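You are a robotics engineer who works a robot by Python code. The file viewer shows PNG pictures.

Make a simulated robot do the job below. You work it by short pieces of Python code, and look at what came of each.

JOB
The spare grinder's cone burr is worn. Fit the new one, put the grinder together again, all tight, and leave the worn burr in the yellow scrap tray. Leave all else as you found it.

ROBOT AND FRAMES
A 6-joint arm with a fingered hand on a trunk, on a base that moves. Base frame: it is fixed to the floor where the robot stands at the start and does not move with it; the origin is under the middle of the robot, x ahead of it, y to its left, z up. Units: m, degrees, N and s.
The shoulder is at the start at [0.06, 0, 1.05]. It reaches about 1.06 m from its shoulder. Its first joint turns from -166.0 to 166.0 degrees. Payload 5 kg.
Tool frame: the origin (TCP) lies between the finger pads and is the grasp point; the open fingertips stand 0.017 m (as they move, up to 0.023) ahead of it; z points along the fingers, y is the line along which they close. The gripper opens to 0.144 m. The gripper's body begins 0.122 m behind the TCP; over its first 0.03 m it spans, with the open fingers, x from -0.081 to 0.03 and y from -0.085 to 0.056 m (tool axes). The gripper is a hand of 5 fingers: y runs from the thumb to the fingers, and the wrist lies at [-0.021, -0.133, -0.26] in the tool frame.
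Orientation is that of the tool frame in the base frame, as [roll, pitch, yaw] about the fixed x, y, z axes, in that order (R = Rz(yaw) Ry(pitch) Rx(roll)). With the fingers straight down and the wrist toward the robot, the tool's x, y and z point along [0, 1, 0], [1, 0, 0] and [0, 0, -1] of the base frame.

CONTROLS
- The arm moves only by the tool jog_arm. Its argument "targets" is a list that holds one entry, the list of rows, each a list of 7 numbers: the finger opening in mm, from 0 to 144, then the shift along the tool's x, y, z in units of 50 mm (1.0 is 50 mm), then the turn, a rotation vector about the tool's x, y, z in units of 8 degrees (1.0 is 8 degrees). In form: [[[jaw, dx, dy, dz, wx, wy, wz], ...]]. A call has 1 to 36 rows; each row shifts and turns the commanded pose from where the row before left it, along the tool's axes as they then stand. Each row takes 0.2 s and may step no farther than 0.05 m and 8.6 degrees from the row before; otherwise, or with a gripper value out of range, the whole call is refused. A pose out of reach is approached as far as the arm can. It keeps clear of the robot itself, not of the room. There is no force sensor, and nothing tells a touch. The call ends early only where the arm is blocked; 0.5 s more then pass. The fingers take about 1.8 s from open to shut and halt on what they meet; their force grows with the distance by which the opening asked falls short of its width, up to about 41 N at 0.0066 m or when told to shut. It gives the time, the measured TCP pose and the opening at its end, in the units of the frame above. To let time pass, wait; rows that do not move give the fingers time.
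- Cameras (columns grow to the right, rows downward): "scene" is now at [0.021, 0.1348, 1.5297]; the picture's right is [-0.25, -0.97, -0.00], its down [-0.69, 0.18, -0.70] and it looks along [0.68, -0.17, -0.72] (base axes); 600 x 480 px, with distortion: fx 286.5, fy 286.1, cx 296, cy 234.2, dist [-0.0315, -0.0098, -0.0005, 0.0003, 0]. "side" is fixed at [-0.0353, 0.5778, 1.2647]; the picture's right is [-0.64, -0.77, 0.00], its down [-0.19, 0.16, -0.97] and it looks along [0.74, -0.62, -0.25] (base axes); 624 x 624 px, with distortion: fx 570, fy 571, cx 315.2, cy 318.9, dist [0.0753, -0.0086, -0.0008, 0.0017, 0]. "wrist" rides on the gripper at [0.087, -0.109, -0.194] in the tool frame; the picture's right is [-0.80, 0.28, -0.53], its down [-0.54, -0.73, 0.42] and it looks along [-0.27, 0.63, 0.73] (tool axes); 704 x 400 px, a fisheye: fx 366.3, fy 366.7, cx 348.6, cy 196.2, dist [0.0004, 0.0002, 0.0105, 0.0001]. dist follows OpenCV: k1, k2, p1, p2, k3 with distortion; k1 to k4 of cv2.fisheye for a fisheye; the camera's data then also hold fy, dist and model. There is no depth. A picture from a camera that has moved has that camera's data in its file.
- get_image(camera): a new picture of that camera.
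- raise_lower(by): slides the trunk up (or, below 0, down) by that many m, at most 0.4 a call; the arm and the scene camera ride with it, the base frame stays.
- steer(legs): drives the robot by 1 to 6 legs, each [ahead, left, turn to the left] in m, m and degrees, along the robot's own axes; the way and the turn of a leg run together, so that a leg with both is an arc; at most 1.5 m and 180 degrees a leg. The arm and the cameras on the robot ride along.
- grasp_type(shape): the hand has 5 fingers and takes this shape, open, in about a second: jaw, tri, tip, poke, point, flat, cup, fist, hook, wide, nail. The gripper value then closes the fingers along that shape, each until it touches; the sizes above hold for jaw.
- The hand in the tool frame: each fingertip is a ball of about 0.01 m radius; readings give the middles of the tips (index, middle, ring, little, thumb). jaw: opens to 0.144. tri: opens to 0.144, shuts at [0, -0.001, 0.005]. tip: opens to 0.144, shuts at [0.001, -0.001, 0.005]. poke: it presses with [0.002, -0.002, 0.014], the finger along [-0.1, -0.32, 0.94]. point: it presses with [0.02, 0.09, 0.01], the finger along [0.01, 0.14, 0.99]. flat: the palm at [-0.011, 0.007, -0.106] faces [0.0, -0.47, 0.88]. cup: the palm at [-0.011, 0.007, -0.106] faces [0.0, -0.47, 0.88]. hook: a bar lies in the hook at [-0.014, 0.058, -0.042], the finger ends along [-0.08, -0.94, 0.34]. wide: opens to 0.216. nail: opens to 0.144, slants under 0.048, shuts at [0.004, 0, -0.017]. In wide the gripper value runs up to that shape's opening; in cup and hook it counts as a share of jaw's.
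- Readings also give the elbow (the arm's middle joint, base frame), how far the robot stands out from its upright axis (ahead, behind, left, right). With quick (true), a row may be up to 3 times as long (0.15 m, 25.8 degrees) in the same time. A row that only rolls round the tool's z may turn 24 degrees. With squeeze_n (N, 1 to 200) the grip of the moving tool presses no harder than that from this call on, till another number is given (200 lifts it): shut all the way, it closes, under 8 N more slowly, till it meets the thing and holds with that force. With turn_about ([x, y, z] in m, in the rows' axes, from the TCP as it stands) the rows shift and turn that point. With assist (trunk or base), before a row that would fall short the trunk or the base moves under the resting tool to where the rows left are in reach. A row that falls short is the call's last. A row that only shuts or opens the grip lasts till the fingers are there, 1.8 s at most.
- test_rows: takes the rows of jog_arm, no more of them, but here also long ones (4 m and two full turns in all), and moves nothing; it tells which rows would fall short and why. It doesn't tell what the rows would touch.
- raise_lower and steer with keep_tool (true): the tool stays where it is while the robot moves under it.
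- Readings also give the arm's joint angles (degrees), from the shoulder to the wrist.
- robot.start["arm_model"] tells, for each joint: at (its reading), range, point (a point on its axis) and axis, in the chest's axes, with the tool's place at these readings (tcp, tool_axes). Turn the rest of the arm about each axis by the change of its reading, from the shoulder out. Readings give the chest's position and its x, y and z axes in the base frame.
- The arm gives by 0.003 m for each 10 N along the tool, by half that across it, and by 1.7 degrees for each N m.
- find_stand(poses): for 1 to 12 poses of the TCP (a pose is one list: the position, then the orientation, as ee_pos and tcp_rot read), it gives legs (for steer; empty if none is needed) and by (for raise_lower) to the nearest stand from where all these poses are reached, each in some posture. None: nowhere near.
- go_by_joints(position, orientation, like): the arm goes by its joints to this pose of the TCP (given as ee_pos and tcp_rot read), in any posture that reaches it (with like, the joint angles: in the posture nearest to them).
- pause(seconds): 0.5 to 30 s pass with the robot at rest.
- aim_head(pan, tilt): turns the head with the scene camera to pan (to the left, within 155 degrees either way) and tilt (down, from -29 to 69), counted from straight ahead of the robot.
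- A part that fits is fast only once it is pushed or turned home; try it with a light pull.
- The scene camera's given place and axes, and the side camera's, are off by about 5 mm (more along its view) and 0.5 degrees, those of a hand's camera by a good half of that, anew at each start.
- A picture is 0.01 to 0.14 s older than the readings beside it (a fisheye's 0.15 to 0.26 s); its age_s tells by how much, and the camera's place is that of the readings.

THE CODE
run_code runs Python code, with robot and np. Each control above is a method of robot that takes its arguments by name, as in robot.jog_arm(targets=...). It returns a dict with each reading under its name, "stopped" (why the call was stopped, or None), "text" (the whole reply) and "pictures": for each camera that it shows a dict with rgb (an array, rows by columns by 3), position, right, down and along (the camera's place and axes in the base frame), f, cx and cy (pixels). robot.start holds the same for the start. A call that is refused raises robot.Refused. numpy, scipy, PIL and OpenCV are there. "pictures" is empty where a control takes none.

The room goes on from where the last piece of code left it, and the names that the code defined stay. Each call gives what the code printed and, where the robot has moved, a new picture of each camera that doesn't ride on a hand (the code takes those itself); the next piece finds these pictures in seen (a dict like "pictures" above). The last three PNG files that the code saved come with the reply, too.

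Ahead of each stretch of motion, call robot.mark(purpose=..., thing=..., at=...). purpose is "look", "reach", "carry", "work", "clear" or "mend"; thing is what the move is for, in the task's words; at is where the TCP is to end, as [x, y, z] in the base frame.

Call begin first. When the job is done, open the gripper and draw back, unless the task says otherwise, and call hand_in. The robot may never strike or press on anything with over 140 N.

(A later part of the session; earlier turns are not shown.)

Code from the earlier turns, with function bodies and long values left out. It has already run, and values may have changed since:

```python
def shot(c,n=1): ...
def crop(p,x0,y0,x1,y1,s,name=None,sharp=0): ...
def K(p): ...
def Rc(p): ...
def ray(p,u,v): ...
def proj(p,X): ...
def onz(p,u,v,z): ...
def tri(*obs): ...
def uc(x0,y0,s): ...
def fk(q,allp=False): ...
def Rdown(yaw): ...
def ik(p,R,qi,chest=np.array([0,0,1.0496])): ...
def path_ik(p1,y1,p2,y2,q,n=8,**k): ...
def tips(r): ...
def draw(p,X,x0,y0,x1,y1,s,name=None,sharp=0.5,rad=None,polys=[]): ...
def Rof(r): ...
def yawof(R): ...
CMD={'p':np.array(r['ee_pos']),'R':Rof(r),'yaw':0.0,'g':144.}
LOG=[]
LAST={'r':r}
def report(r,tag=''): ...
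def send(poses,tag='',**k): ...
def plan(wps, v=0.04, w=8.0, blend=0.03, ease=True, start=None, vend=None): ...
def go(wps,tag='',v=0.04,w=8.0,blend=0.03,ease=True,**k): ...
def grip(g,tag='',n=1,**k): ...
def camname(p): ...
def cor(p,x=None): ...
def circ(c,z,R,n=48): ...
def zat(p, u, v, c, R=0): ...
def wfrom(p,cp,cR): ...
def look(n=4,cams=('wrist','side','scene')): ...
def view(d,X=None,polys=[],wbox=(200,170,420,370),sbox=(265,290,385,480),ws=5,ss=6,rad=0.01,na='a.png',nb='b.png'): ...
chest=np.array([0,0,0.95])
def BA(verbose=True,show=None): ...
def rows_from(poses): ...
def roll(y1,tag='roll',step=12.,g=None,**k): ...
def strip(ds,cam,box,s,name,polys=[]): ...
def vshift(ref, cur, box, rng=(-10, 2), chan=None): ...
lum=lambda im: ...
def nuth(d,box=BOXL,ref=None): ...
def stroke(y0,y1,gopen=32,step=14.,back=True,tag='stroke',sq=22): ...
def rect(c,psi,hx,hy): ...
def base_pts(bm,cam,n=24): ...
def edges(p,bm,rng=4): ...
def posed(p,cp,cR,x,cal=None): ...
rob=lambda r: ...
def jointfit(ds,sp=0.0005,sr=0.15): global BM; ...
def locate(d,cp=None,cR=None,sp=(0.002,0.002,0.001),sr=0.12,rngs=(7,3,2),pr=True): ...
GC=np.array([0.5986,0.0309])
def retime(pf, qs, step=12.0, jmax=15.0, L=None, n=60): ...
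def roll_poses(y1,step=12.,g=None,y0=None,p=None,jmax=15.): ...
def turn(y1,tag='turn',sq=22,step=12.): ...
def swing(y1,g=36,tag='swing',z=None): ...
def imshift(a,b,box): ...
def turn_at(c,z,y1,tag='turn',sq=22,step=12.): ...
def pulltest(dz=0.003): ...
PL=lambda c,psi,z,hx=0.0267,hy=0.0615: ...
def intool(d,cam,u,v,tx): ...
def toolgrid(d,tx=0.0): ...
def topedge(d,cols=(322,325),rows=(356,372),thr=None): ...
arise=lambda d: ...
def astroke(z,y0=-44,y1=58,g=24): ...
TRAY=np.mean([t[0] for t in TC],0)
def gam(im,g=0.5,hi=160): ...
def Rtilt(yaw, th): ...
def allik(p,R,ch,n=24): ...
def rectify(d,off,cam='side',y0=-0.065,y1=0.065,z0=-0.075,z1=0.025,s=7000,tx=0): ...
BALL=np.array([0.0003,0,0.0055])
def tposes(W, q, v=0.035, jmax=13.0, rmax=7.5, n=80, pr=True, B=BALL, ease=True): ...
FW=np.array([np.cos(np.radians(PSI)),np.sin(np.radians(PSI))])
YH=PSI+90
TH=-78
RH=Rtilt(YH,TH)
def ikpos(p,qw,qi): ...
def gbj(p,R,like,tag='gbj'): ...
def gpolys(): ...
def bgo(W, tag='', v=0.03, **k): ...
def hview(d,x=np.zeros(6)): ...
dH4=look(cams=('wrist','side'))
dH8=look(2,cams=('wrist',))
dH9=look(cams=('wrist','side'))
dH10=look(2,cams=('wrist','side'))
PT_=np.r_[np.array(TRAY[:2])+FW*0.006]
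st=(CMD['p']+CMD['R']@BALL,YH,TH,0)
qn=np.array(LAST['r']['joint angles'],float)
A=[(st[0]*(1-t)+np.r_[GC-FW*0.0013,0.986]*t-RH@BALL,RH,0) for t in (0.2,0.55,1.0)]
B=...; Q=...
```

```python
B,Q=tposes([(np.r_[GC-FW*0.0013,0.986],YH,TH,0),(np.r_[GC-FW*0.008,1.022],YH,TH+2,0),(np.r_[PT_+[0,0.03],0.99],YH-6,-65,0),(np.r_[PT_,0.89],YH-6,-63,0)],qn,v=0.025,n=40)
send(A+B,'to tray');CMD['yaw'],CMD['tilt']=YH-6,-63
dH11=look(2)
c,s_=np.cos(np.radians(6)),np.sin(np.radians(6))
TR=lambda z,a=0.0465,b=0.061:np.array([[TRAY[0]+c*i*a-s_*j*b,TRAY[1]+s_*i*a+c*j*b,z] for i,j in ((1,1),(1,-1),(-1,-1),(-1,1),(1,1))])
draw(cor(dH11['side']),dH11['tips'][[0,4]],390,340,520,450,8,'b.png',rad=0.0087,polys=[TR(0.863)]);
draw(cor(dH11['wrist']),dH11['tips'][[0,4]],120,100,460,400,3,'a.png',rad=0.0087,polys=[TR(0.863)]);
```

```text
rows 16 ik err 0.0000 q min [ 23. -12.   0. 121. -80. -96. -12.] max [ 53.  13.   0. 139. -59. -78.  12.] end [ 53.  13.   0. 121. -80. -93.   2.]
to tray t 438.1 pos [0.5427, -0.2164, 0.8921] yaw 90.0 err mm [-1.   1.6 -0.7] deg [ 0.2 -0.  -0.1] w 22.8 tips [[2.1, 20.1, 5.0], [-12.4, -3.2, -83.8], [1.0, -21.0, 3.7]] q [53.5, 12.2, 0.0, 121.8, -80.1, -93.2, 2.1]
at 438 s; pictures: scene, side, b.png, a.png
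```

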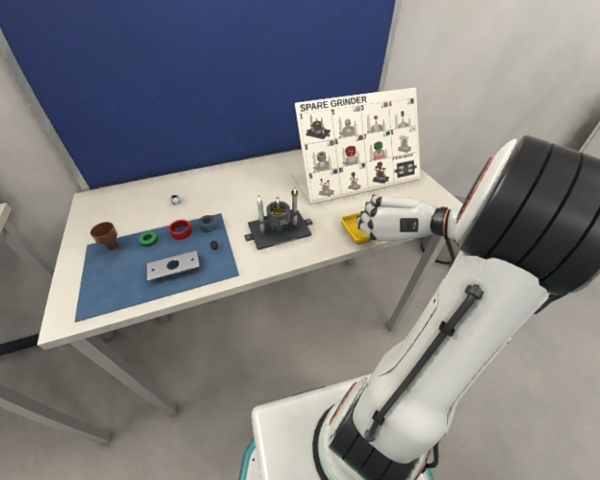

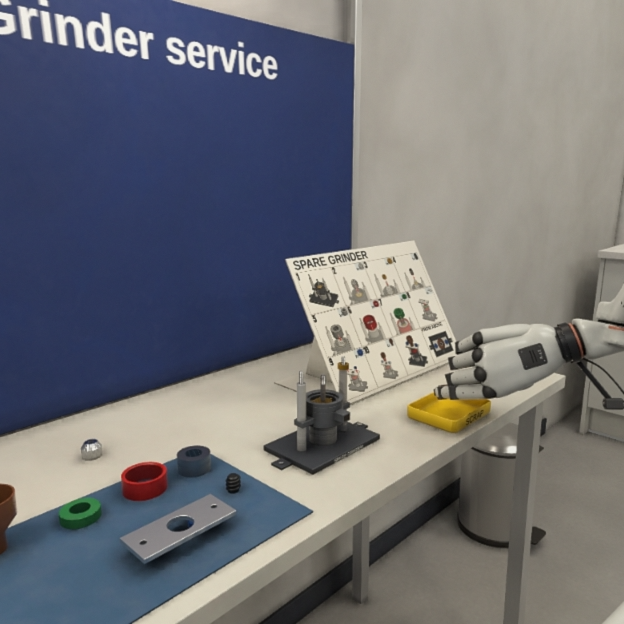

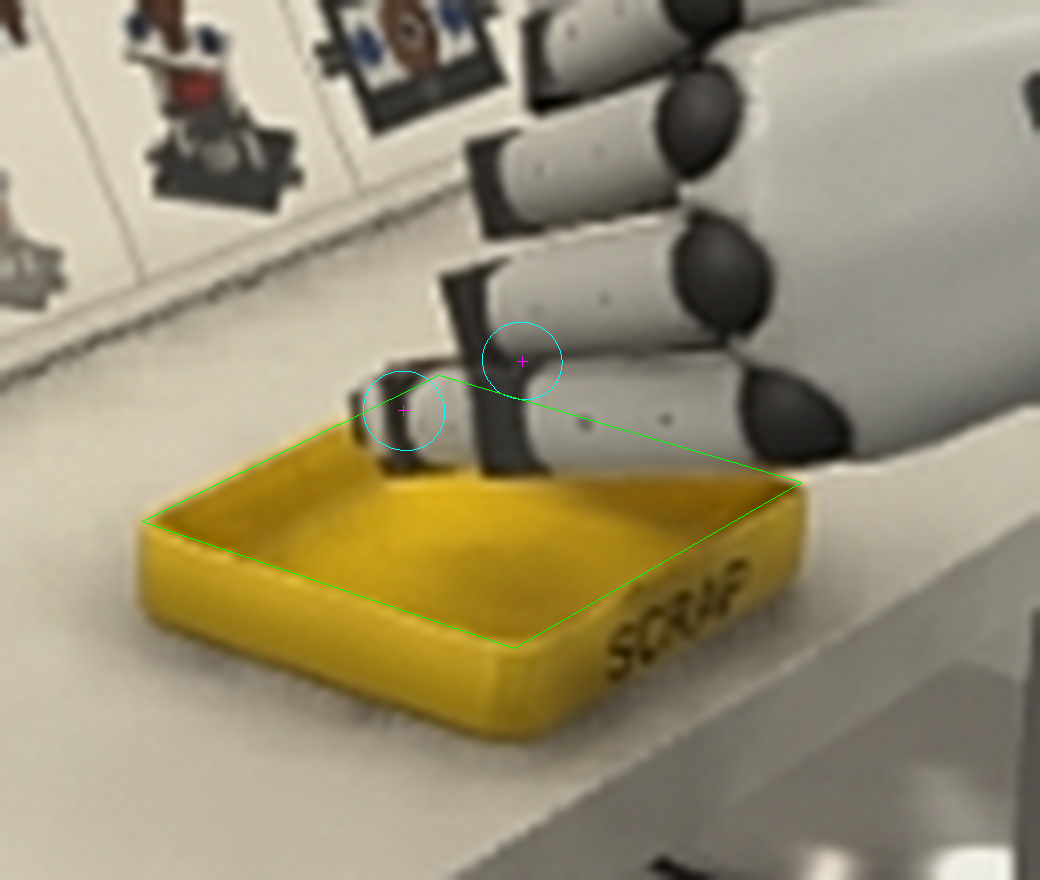

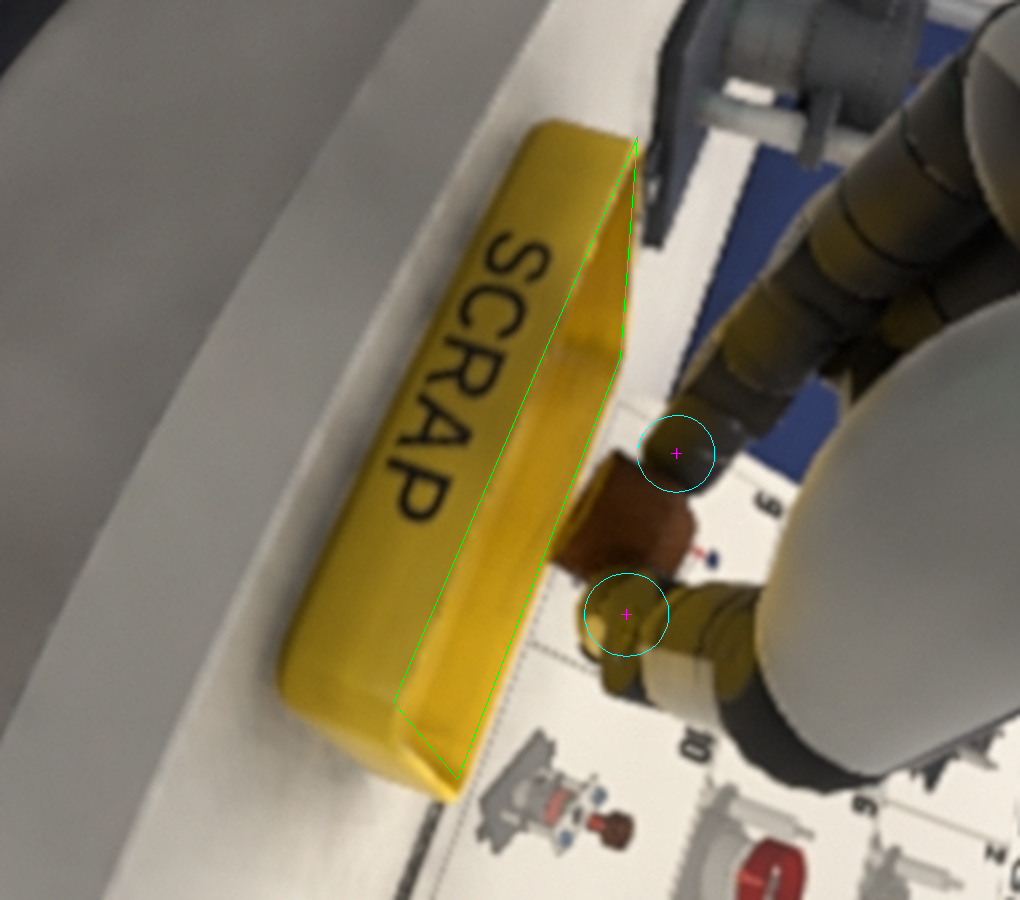

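```python
bgo([(np.r_[PT_,0.8635],YH-6,-63,0)],'set',v=0.01)
robot.mark(purpose='clear',thing='worn cone burr',at=[0.54,-0.21,0.93])
grip(44,'open')
dH12=look(2,cams=('wrist','side'))
draw(cor(dH12['wrist']),None,230,170,430,400,4,'a.png');
# plan of the way back to the usual wrist posture
PN=np.array([0.8023,0.3253])
qn=np.array(LAST['r']['joint angles'],float)
for yw in (0,20,42):
  for z in (1.0,0.93,0.861):
    qN,e=ik(np.r_[PN,z],Rdown(yw),[-10,30,0,70,10,70,-60],chest=chest);print(yw,z,qN.round(0),'%.4f'%e)
```

```text
rows 5 ik err 0.0000 q min [ 53.  13.   0. 121. -80. -93.  -2.] max [ 53.  16.   0. 122. -80. -92.   2.] end [ 53.  16.   0. 122. -80. -92.  -2.]
set t 439.4 pos [0.5416, -0.2194, 0.8662] yaw 89.9 err mm [-2.1 -1.4 -0.1] deg [ 0.1 -0.2 -0.2] w 22.3 tips [[2.1, 20.1, 5.0], [-12.4, -3.2, -83.8], [-0.6, -20.9, 3.8]] q [53.7, 15.2, 0.0, 122.4, -79.8, -92.0, -2.0] 
open t 440.9 pos [0.5432, -0.2182, 0.8667] yaw 90.0 err mm [-0.5 -0.2  0.4] deg [ 0.1 -0.  -0.1] w 44.8 tips [[0.3, 32.2, 5.7], [-12.1, -6.6, -70.1], [0.0, -33.1, 4.1]] q [53.7, 15.3, 0.0, 122.3, -79.9, -91.9, -1.9] 
0 1.0 [-26.  45.   0.  38. -39.  75.   8.] 0.0000
0 0.93 [-26.  43.   0.  52. -36.  62.  17.] 0.0000
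0 0.861 [-26.  44.   0.  60. -36.  52.  24.] 0.0000
20 1.0 [-23.  44.   0.  41. -21.  69. -16.] 0.0000
20 0.93 [-23.  42.   0.  54. -17.  56. -11.] 0.0000
20 0.861 [-23.  43.   0.  61. -14.  45.  -8.] 0.0000
42 1.0 [-18.  51.   0.  29.  -7.  79. -48.] 0.0000
42 0.93 [-18.  46.   0.  46.  -0.  64. -47.] 0.0000
42 0.861 [-18.  47.   0.  55.   6.  53. -47.] 0.0000
at 441 s; pictures: scene, side, a.png
```

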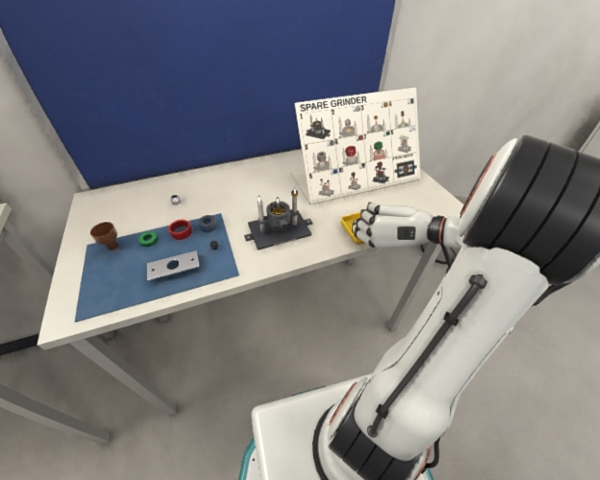

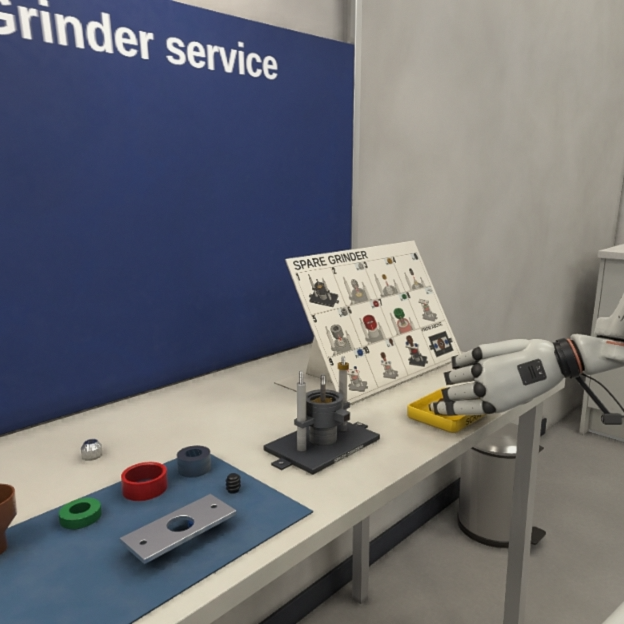

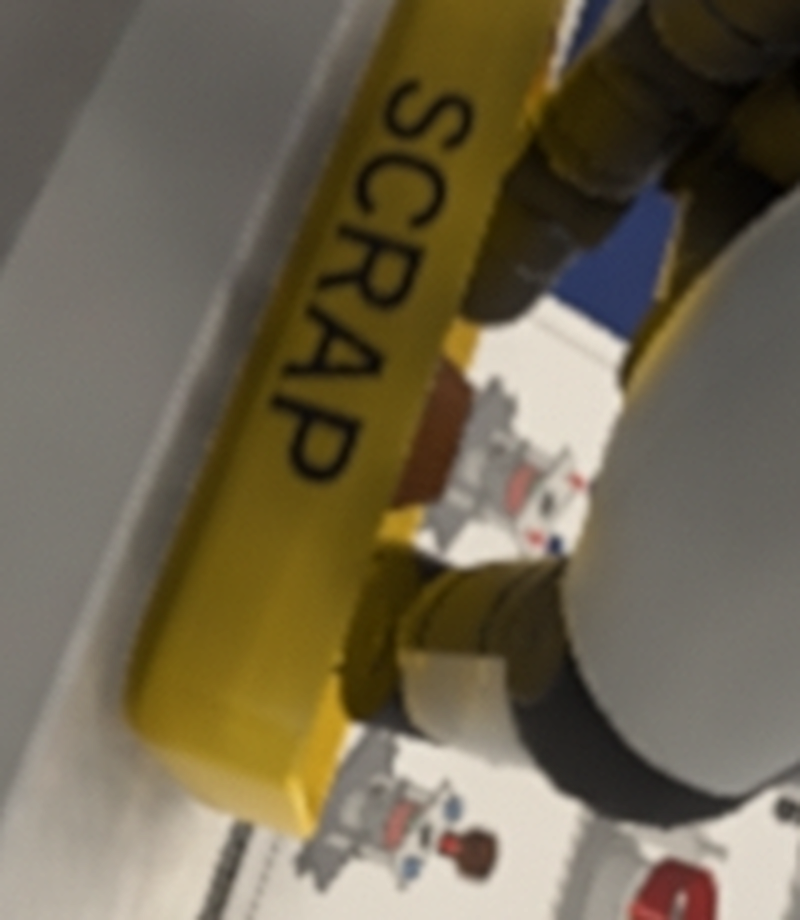

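```python
qN,e=ik(np.r_[PN,0.95],Rdown(30),[-20,40,0,50,-10,60,-30],chest=chest);pN=np.r_[PN,0.95]
def chk(qs,qe,pr=False):
    T=np.linspace(0,1,31);F=[fk(qs+(qe-qs)*t) for t in T];P=np.array([f[0]+chest for f in F])
    a,b=P[0],P[-1];u=(b-a)/np.linalg.norm(b-a);dev=np.linalg.norm(P-(a+(b-a)*T[:,None]),axis=1).max()
    if pr:
        for t,f in list(zip(T,F))[::3]: print('%.1f'%t,(f[0]+chest).round(3),f[1][:,2].round(2))
    near=np.linalg.norm(P[:,:2]-GC,axis=1)<0.15
    return 'dev %.3f minz %.3f near-grinder z %.3f maxx %.3f'%(dev,P[:,2].min(),P[near,2].min() if near.any() else 9,P[:,0].max())
for pos in ([0.54,-0.2,1.0],[0.56,-0.1,1.06],[0.58,0.05,1.08],[0.62,0.15,1.06],[0.66,0.22,1.04]):
  for yw,th in ((90,-63),(60,-50),(45,-45),(60,-60),(70,-55)):
    R=Rtilt(yw,th);q,e=ik(np.array(pos),R,qn,chest=chest)
    print(pos,yw,th,q.round(0),'%.3f'%e,chk(q,qN))
```

```text
[0.54, -0.2, 1.0] 90 -63 [ 52.   1.   0. 118. -80. -98.  19.] 0.000 dev 0.379 minz 0.950 near-grinder z 9.000 maxx 0.933
[0.54, -0.2, 1.0] 60 -50 [ 41. -16.   0. 128. -97. -59.  38.] 0.000 dev 0.328 minz 0.950 near-grinder z 9.000 maxx 0.889
[0.54, -0.2, 1.0] 45 -45 [  33.  -20.    0.  129. -113.  -40.   58.] 0.000 dev 0.301 minz 0.950 near-grinder z 9.000 maxx 0.874
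[0.54, -0.2, 1.0] 60 -60 [ 42. -19.   0. 135. -84. -56.  19.] 0.000 dev 0.314 minz 0.950 near-grinder z 9.000 maxx 0.877
[0.54, -0.2, 1.0] 70 -55 [ 46. -12.   0. 127. -89. -72.  28.] 0.000 dev 0.347 minz 0.950 near-grinder z 9.000 maxx 0.901
[0.56, -0.1, 1.06] 90 -63 [ 40. -12.   0. 122. -81. -88.  27.] 0.000 dev 0.352 minz 0.950 near-grinder z 1.060 maxx 0.916
[0.56, -0.1, 1.06] 60 -50 [  24.  -24.    0.  126. -112.  -47.   59.] 0.000 dev 0.300 minz 0.950 near-grinder z 1.060 maxx 0.877
[0.56, -0.1, 1.06] 45 -45 [  15.  -25.    0.  125. -143.  -34.   95.] 0.000 dev 0.284 minz 0.950 near-grinder z 1.060 maxx 0.871
[0.56, -0.1, 1.06] 60 -60 [  24.  -29.    0.  134. -100.  -39.   37.] 0.000 dev 0.276 minz 0.950 near-grinder z 1.060 maxx 0.859
[0.56, -0.1, 1.06] 70 -55 [ 31. -22.   0. 127. -97. -59.  42.] 0.000 dev 0.316 minz 0.950 near-grinder z 1.060 maxx 0.886
[0.58, 0.05, 1.08] 90 -63 [ 16. -22.   0. 128. -88. -62.  29.] 0.000 dev 0.287 minz 0.950 near-grinder z 1.080 maxx 0.881
[0.58, 0.05, 1.08] 60 -50 [  -5.  -26.    0.  124. -153.  -28.  101.] 0.000 dev 0.252 minz 0.950 near-grinder z 1.080 maxx 0.859
[0.58, 0.05, 1.08] 45 -45 [-14. -22.   0. 119. -29.  34. -43.] 0.000 dev 0.051 minz 0.950 near-grinder z 1.069 maxx 0.802
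[0.58, 0.05, 1.08] 60 -60 [  -9.  -29.    0.  132. -164.  -13.   99.] 0.001 dev 0.235 minz 0.950 near-grinder z 1.080 maxx 0.841
[0.58, 0.05, 1.08] 70 -55 [   1.  -27.    0.  127. -121.  -33.   63.] 0.000 dev 0.250 minz 0.950 near-grinder z 1.080 maxx 0.855
[0.62, 0.15, 1.06] 90 -63 [ -3. -16.   0. 126. -88. -41.  23.] 0.000 dev 0.215 minz 0.950 near-grinder z 1.060 maxx 0.859
[0.62, 0.15, 1.06] 60 -50 [-21. -15.   0. 118. -23.  21. -48.] 0.000 dev 0.037 minz 0.950 near-grinder z 1.060 maxx 0.802
[0.62, 0.15, 1.06] 45 -45 [-27. -10.   0. 112. -51.  37. -17.] 0.000 dev 0.025 minz 0.950 near-grinder z 1.056 maxx 0.802
[0.62, 0.15, 1.06] 60 -60 [-25. -17.   0. 125. -70.  16.  -4.] 0.000 dev 0.065 minz 0.950 near-grinder z 1.060 maxx 0.802
[0.62, 0.15, 1.06] 70 -55 [ -16.  -17.    0.  123. -149.  -15.   87.] 0.000 dev 0.207 minz 0.950 near-grinder z 1.060 maxx 0.847
[0.66, 0.22, 1.04] 90 -63 [-13.  -7.   0. 121. -82. -29.  14.] 0.000 dev 0.168 minz 0.950 near-grinder z 9.000 maxx 0.849
[0.66, 0.22, 1.04] 60 -50 [-28.  -3.   0. 110. -44.  21. -25.] 0.000 dev 0.030 minz 0.950 near-grinder z 9.000 maxx 0.802
[0.66, 0.22, 1.04] 45 -45 [-32.   2.   0. 103. -59.  40.  -8.] 0.000 dev 0.012 minz 0.950 near-grinder z 9.000 maxx 0.802
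[0.66, 0.22, 1.04] 60 -60 [-31.  -4.   0. 116. -87.  22.  13.] 0.000 dev 0.060 minz 0.950 near-grinder z 9.000 maxx 0.802
[0.66, 0.22, 1.04] 70 -55 [-24.  -6.   0. 116. -11.   9. -60.] 0.000 dev 0.027 minz 0.950 near-grinder z 9.000 maxx 0.802
at 441 s; pictures: none, as the robot has not moved
```

```python
s=cor(dH11['side']);print('table back edge',onz(s,5,432,0.8404).round(3),onz(s,200,375,0.8404).round(3))
pN=np.r_[0.765,0.305,0.975];qN,e=ik(pN,Rdown(30),[-20,40,0,50,-10,60,-30],chest=chest)
for pos in ([0.60,0.14,1.04],[0.62,0.2,1.03],[0.62,0.25,1.02]):
  for yw,th in ((90,-63),(90,-72),(84,-72),(84,-80),(95,-75),(80,-66)):
    R=Rtilt(yw,th);q,e=ik(np.array(pos),R,[0,-15,0,126,-80,-35,15],chest=chest)
    print(pos,yw,th,q.round(0),'%.3f'%e,chk(q,qN))
```

```text
table back edge [0.981 0.404 0.84 ] [1.01  0.026 0.84 ]
[0.6, 0.14, 1.04] 90 -63 [ -1. -19.   0. 131. -85. -42.  18.] 0.000 dev 0.202 minz 0.975 near-grinder z 1.040 maxx 0.817
[0.6, 0.14, 1.04] 90 -72 [ -1. -20.   0. 137. -65. -43.  -5.] 0.000 dev 0.181 minz 0.975 near-grinder z 1.040 maxx 0.806
[0.6, 0.14, 1.04] 84 -72 [ -6. -22.   0. 139. -59. -32. -13.] 0.000 dev 0.147 minz 0.975 near-grinder z 1.040 maxx 0.788
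[0.6, 0.14, 1.04] 84 -80 [ -7. -21.   0. 144. -38. -39. -35.] 0.000 dev 0.127 minz 0.975 near-grinder z 1.040 maxx 0.785
[0.6, 0.14, 1.04] 95 -75 [  3. -17.   0. 137. -63. -54.  -7.] 0.000 dev 0.199 minz 0.975 near-grinder z 1.040 maxx 0.820
[0.6, 0.14, 1.04] 80 -66 [ -9. -22.   0. 136. -75. -22.   4.] 0.000 dev 0.146 minz 0.975 near-grinder z 1.040 maxx 0.785
[0.62, 0.2, 1.03] 90 -63 [-11. -13.   0. 128. -81. -31.  12.] 0.000 dev 0.163 minz 0.975 near-grinder z 9.000 maxx 0.805
[0.62, 0.2, 1.03] 90 -72 [-12. -14.   0. 134. -54. -34. -18.] 0.000 dev 0.135 minz 0.975 near-grinder z 9.000 maxx 0.792
[0.62, 0.2, 1.03] 84 -72 [-17. -15.   0. 135. -40. -25. -33.] 0.000 dev 0.095 minz 0.975 near-grinder z 9.000 maxx 0.774
[0.62, 0.2, 1.03] 84 -80 [-18. -14.   0. 139. -19. -35. -52.] 0.000 dev 0.079 minz 0.975 near-grinder z 9.000 maxx 0.774
[0.62, 0.2, 1.03] 95 -75 [ -8. -12.   0. 135. -54. -44. -17.] 0.000 dev 0.156 minz 0.975 near-grinder z 9.000 maxx 0.806
[0.62, 0.2, 1.03] 80 -66 [-19. -15.   0. 132. -51. -14. -21.] 0.000 dev 0.090 minz 0.975 near-grinder z 9.000 maxx 0.770
[0.62, 0.25, 1.02] 90 -63 [-19. -11.   0. 127. -74. -23.   4.] 0.000 dev 0.133 minz 0.975 near-grinder z 9.000 maxx 0.789
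[0.62, 0.25, 1.02] 90 -72 [-20. -11.   0. 133. -40. -28. -31.] 0.000 dev 0.098 minz 0.975 near-grinder z 9.000 maxx 0.777
[0.62, 0.25, 1.02] 84 -72 [-25. -11.   0. 133. -17. -22. -53.] 0.000 dev 0.054 minz 0.975 near-grinder z 9.000 maxx 0.765
[0.62, 0.25, 1.02] 84 -80 [-26. -10.   0. 137.  -2. -35. -66.] 0.000 dev 0.051 minz 0.975 near-grinder z 9.000 maxx 0.766
[0.62, 0.25, 1.02] 95 -75 [-16. -10.   0. 134. -44. -38. -28.] 0.000 dev 0.123 minz 0.975 near-grinder z 9.000 maxx 0.791
[0.62, 0.25, 1.02] 80 -66 [-27. -11.   0. 129. -12. -11. -58.] 0.000 dev 0.034 minz 0.975 near-grinder z 9.000 maxx 0.765
at 441 s; pictures: none, as the robot has not moved
```

```python
robot.mark(purpose='reach',thing='new cone burr',at=[*PN,0.859])
bgo([(np.r_[PT_-FW*0.005,0.93],YH-6,-63,44),(np.r_[0.555,-0.15,1.03],YH-6,-65,44),(np.r_[0.59,0.03,1.06],YH-6,-68,44),(np.r_[0.625,0.2,1.035],YH-6,-70,44)],'cross',v=0.04)
pN=np.r_[PN-[0.008,0.004],0.945];qN,e=ik(pN,Rdown(30),[-20,40,0,50,-10,60,-30],chest=chest)
print(chk(np.array(LAST['r']['joint angles'],float),qN))
gbj(pN,Rdown(30),qN);CMD['yaw'],CMD['tilt']=30,0
r=robot.grasp_type(shape='tri');CMD['g']=144;report(r,'tri')
dN1=look()
w=cor(dN1['wrist']);uv=proj(w,np.r_[PN,0.853])[0];print(uv)
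u,v=uv.round().astype(int)
bp=lambda c,z0:[circ(c,z0,0.0145),circ(c,z0+0.016,0.0145),circ(c,z0+0.024,0.009)]
draw(w,None,u-45,v-45,u+45,v+45,11,'a.png',polys=bp(PN,0.8404));
draw(cor(dN1['side']),None,65,425,120,475,16,'b.png',polys=bp(PN,0.8404));
```

```text
rows 16 ik err 0.0000 q min [-12. -20.   0. 121. -80. -96.  -9.] max [ 54.  16.   0. 134. -62. -32.  19.] end [-12. -15.   0. 132. -62. -32.  -9.]
cross t 444.6 pos [0.6184, 0.2015, 1.0355] yaw 89.7 err mm [-1.5  1.5 -1.7] deg [-0.2  0.3 -0.3] w 45.1 tips [[0.7, 31.6, 6.4], [-13.4, -6.6, -66.8], [0.0, -33.1, 4.1]] q [-12.2, -15.2, 0.0, 132.7, -62.4, -31.2, -9.5] 
dev 0.148 minz 0.945 near-grinder z 9.000 maxx 0.819
gbj t 448.9 pos [0.7939, 0.3219, 0.9433] yaw 29.9 err mm [-0.4  0.6 -1.7] deg [-0.2 -0.1 -0.1] w 45.1 tips [[0.7, 31.6, 6.4], [-13.4, -6.6, -66.8], [0.0, -33.1, 4.1]] q [-20.6, 39.7, 0.0, 54.5, -8.2, 57.6, -27.6] 
tri t 449.8 pos [0.794, 0.3219, 0.9433] yaw 29.9 err mm [-0.3  0.6 -1.7] deg [-0.2 -0.1 -0.1] w 139.3 tips [[10.5, 77.4, 6.3], [-12.6, 74.0, 5.5], [-0.1, -81.9, 3.1]] q [-20.6, 39.7, 0.0, 54.4, -8.2, 57.7, -27.6] 
[289.9995 293.5276]
at 450 s; pictures: scene, side, a.png, b.png
```

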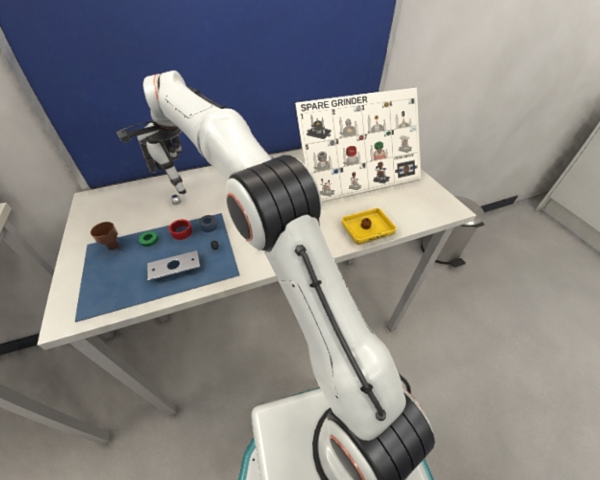

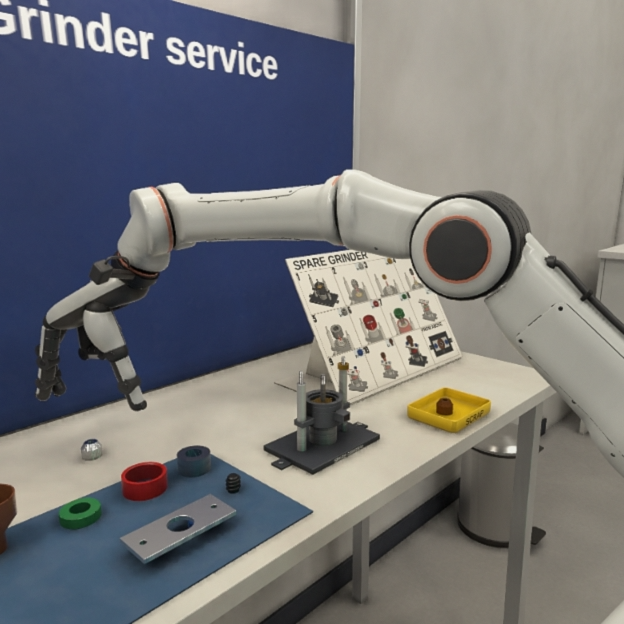

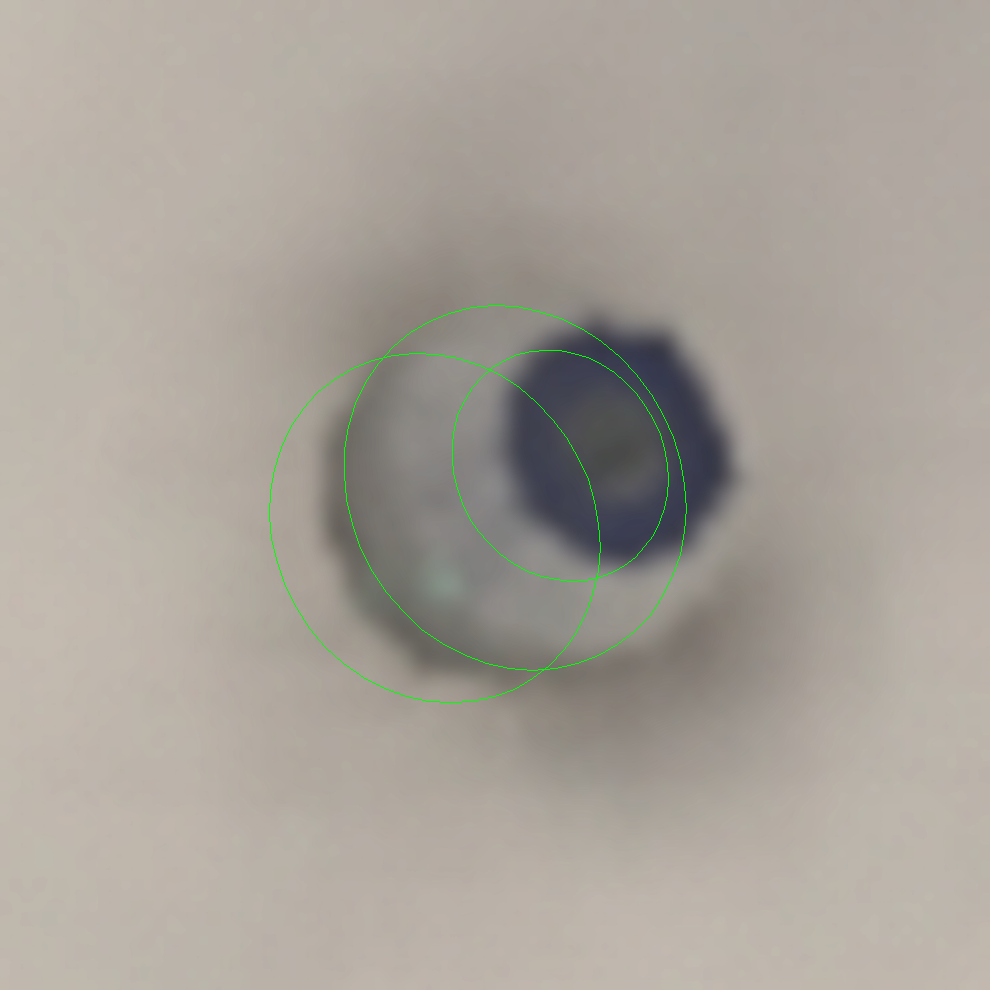

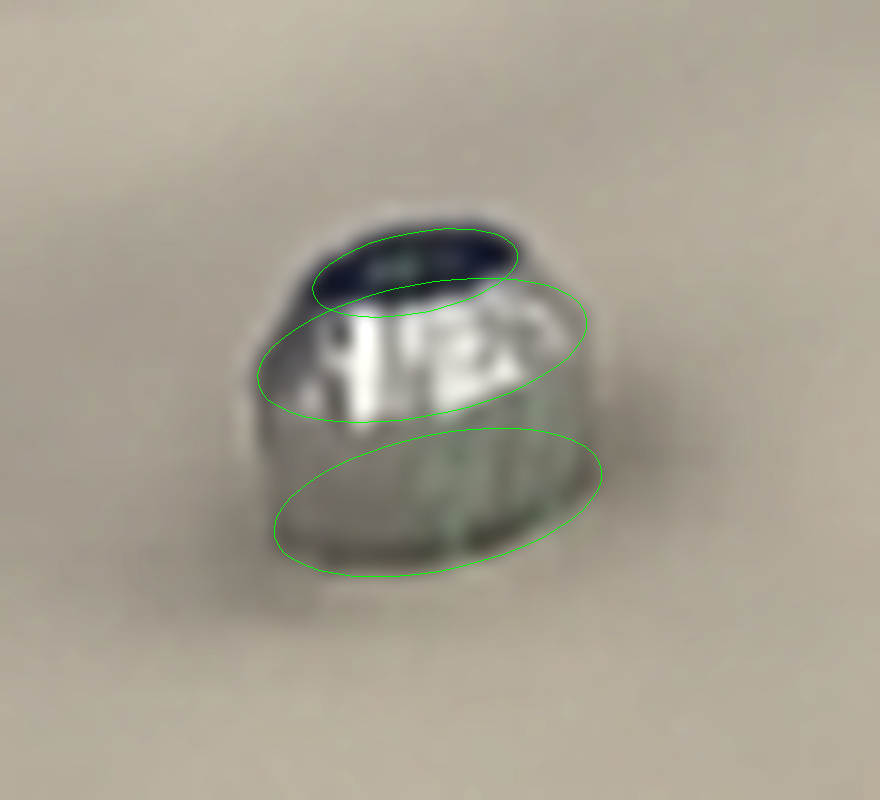

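```python
uw=uc(u-45,v-45,11);us=uc(65,425,16);s=cor(dN1['side'])
print(tri((w,*uw(617,447)),(s,*us(415,265))))
for dz in (0,0.002,0.003): print(dz,onz(w,*uw(617,447),0.8644+dz).round(4))
print(onz(s,*us(415,265),0.8644))
# fingertips seen by the side camera
draw(s,dN1['tips'][[0,1,4]],20,340,170,430,8,'b.png',rad=0.0087);
for L in LOG:
    if np.linalg.norm(L[1]['p'][:2]-GC)>0.1 and L[1]['p'][2]<0.91: print(L[0],L[1]['p'].round(4),'%.0f'%L[1]['yaw'],L[1]['g'],((np.array(L[2]['ee_pos'])-L[1]['p'])*1000).round(1))
```

```text
(array([0.8083, 0.3236, 0.8623]), [array([0. , 0.2]), array([-0.1,  0. ])])
0 [0.8072 0.3239 0.8644]
0.002 [0.8061 0.3241 0.8664]
0.003 [0.8056 0.3242 0.8674]
[0.8038 0.3248 0.8644]
set [0.645 0.49  0.901] 0 0.0 [4.  0.2 1.9]
open [0.645 0.49  0.901] 0 76 [ 3.8  0.6 -0.2]
carry [0.52  0.35  0.868] 0 0.0 [1.2 1.4 0.2]
set [0.52   0.35   0.8588] 0 0.0 [1.5 0.7 2.4]
open [0.52   0.35   0.8588] 0 36 [2.  0.9 1.9]
carry [0.52  0.29  0.867] 0 0.0 [0.9 0.4 1.1]
set [0.52   0.29   0.8585] 0 0.0 [ 1.8 -0.9  2.8]
open [0.52   0.29   0.8585] 0 36 [ 2.4 -0.5  0.5]
carry [0.5232 0.3211 0.875 ] 6 0.0 [0.9 2.6 0.7]
set [0.5232 0.3211 0.8648] 6 0.0 [ 2.3 -0.4  1.4]
open [0.5232 0.3211 0.8648] 6 72 [ 0.6 -0.   0.3]
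carry [0.645 0.395 0.872] 6 0.0 [0.8 0.8 3.3]
set [0.645  0.395  0.8622] 6 0.0 [1.9 0.5 2.5]
open [0.645  0.395  0.8622] 6 60 [1.6 0.2 2.2]
carry [0.655 0.305 0.873] 6 0.0 [ 2.2  1.4 -1.7]
set [0.655  0.305  0.8632] 6 0.0 [3.5 0.8 2.4]
open [0.655  0.305  0.8632] 6 74 [2.2 0.3 1. ]
carry [0.66  0.23  0.877] 6 0.0 [ 2.6 -1.   1.5]
set [0.66  0.23  0.867] 6 0.0 [ 2.3 -0.1  3.7]
open [0.66  0.23  0.867] 6 62 [ 2.4 -0.4  0.7]
carry [0.57  0.215 0.868] 40 0.0 [ 1.1 -0.1 -0.9]
set [0.57   0.215  0.8602] 40 0.0 [0.9 0.3 3.1]
open [0.57   0.215  0.8602] 40 28 [1.9 0.7 0.9]
up [0.57  0.215 0.885] 40 30.0 [ 2.7 -0.5  0.6]
to tray [ 0.5437 -0.218   0.8928] 96 0.0 [-1.   1.6 -0.7]
set [ 0.5437 -0.218   0.8663] 90 0.0 [-2.1 -1.4 -0.1]
open [ 0.5437 -0.218   0.8663] 90 44 [-0.5 -0.2  0.4]
at 450 s; pictures: b.png
```

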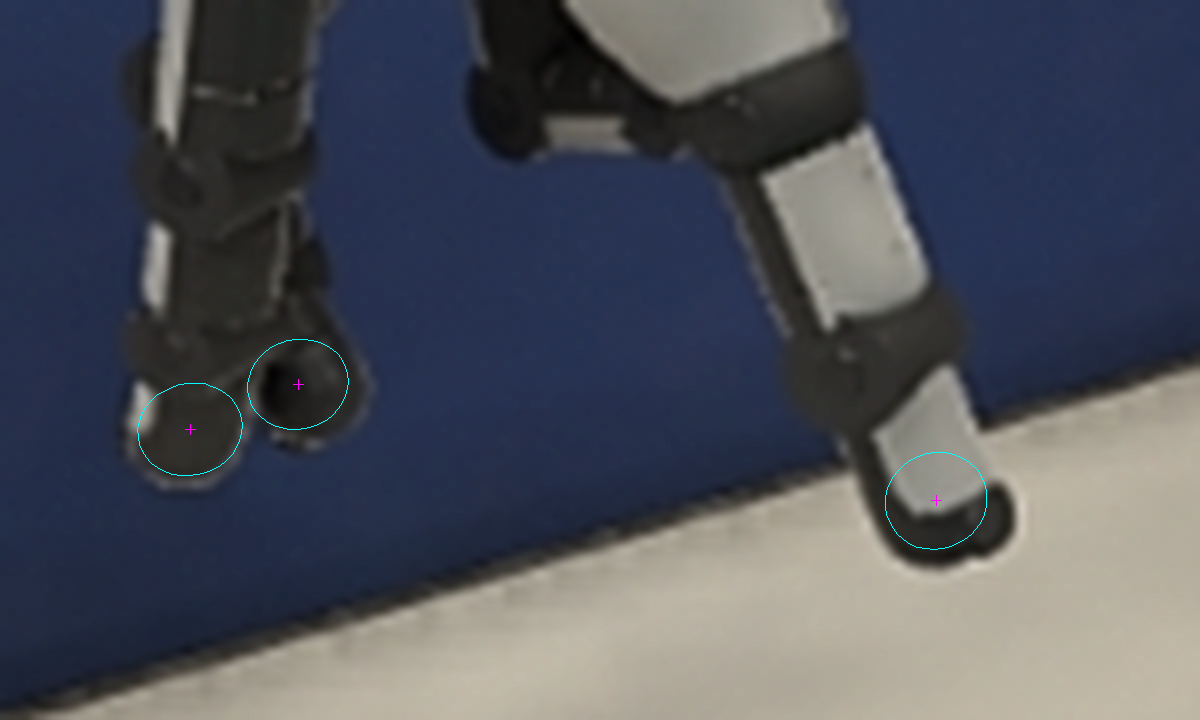

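```python
PN=np.array([0.8065,0.324])
go([(np.r_[PN,0.905],30,70),(np.r_[PN,0.872],30,42)],'down',v=0.012)
grip(42,'wait',n=1)
dN2=look(cams=('wrist','side'))
w=cor(dN2['wrist']);s=cor(dN2['side'])
draw(w,dN2['tips'][[0,1,4]],260,210,400,350,7,'a.png',rad=0.0087,polys=bp(PN,0.8404));
draw(s,dN2['tips'][[0,1,4]],45,405,140,475,12,'b.png',rad=0.0087,polys=bp(PN,0.8404));
```

```text
down t 452.1 pos [0.8063, 0.324, 0.8707] yaw 29.9 err mm [-0.2  0.  -1.3] deg [-0.2 -0.1 -0.1] w 42.6 tips [[11.9, 30.3, 5.9], [-11.9, 30.9, 4.7], [-0.1, -31.5, 3.9]] q [-20.4, 43.3, 0.0, 58.8, -4.3, 48.2, -26.6] 
wait t 452.4 pos [0.8062, 0.3233, 0.871] yaw 29.9 err mm [-0.3 -0.7 -1. ] deg [-0.2 -0.1 -0.1] w 43.2 tips [[12.2, 31.1, 5.5], [-11.8, 32.2, 5.3], [0.3, -31.6, 4.2]] q [-20.4, 43.2, 0.0, 58.8, -4.3, 48.3, -26.5]
at 452 s; pictures: scene, side, a.png, b.png
```

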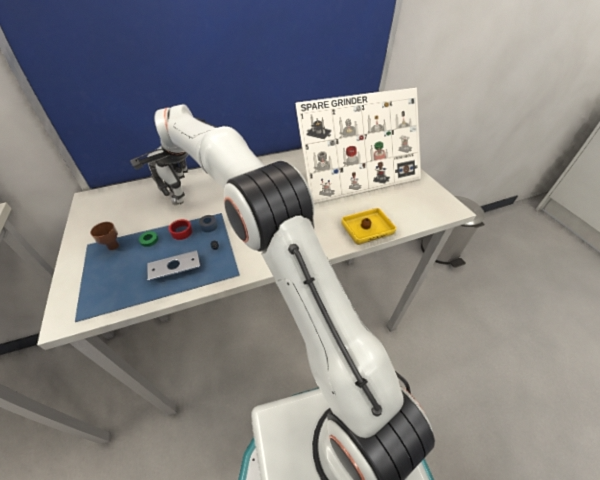

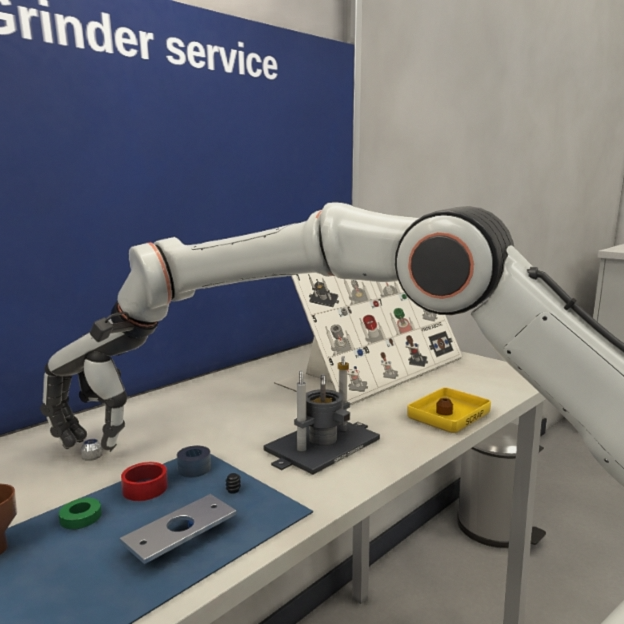

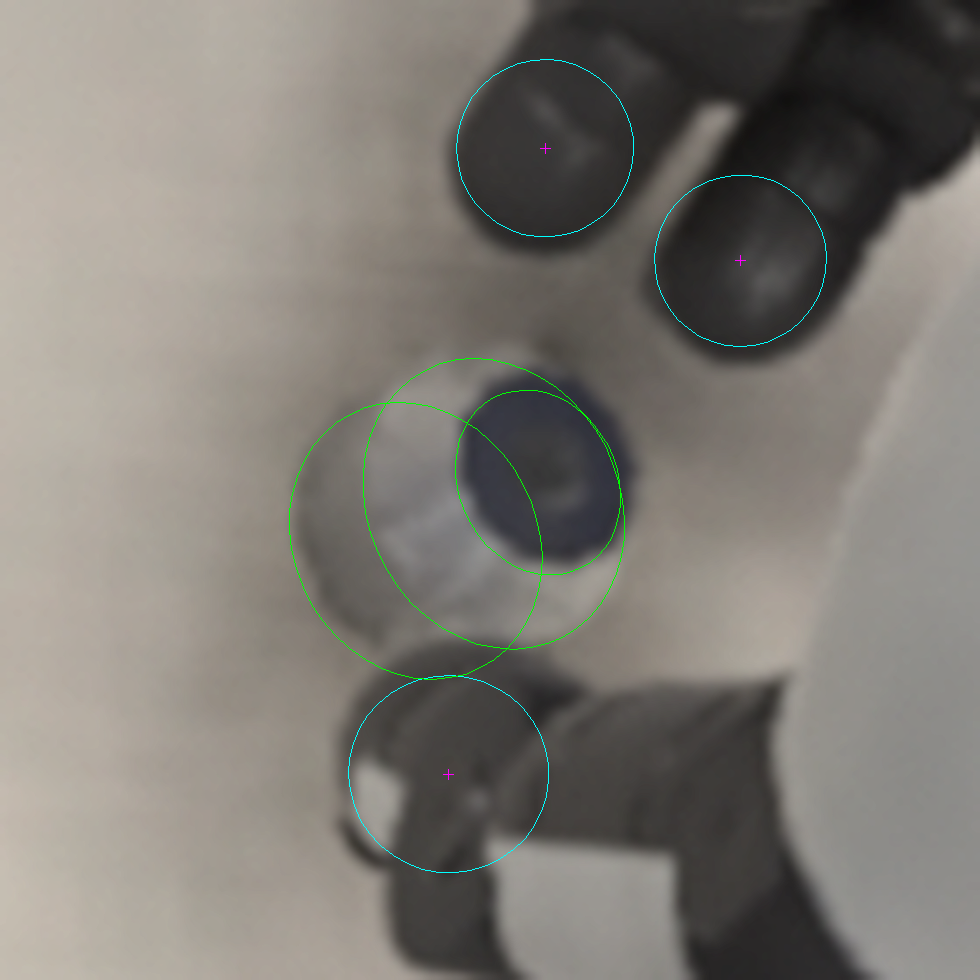

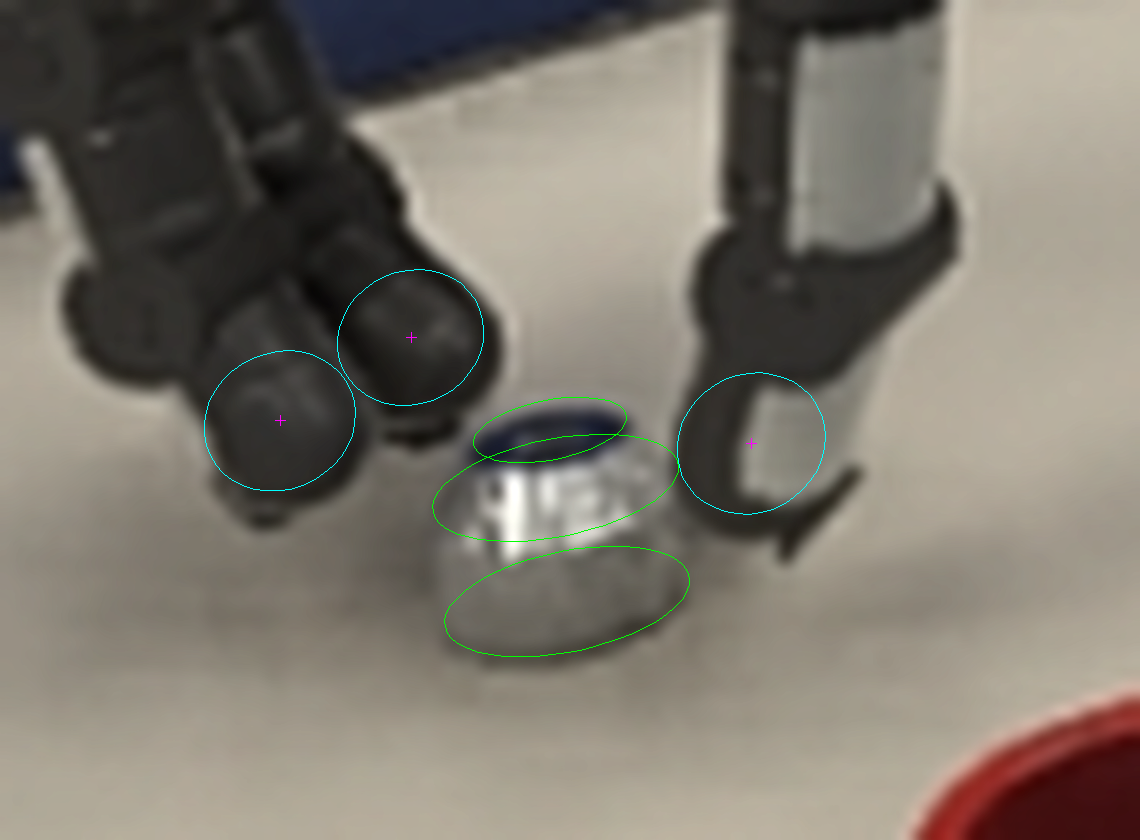

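```python
PN=np.array([0.8075,0.3246])
go([(np.r_[PN,0.8602],30,40)],'down',v=0.006)
dN3=look(2,cams=('wrist','side'))
grip(0,'shut',n=1,squeeze_n=15)
dN4=look(2,cams=('wrist','side'))
strip([dN3,dN4],'side',(55,415,130,475),10,'b.png')
strip([dN3,dN4],'wrist',(280,230,390,340),6,'a.png')
```

```text
down t 453.2 pos [0.8071, 0.3229, 0.8609] yaw 29.9 err mm [-0.4 -1.7  0.7] deg [-0.2 -0.1 -0.1] w 37.6 tips [[11.8, 30.3, 5.1], [-11.8, 29.1, 5.6], [0.1, -29.3, 4.1]] q [-20.4, 43.9, 0.0, 59.3, -3.7, 46.9, -26.5] 
shut t 454.3 pos [0.8071, 0.3229, 0.8611] yaw 29.9 err mm [-0.4 -1.7  0.9] deg [-0.2 -0.1 -0.1] w 21.0 tips [[12.7, 19.6, 5.8], [-12.3, 16.9, 6.2], [-0.1, -26.2, 4.0]] q [-20.4, 43.9, 0.0, 59.3, -3.7, 46.9, -26.5]
at 454 s; pictures: scene, side, b.png, a.png
```

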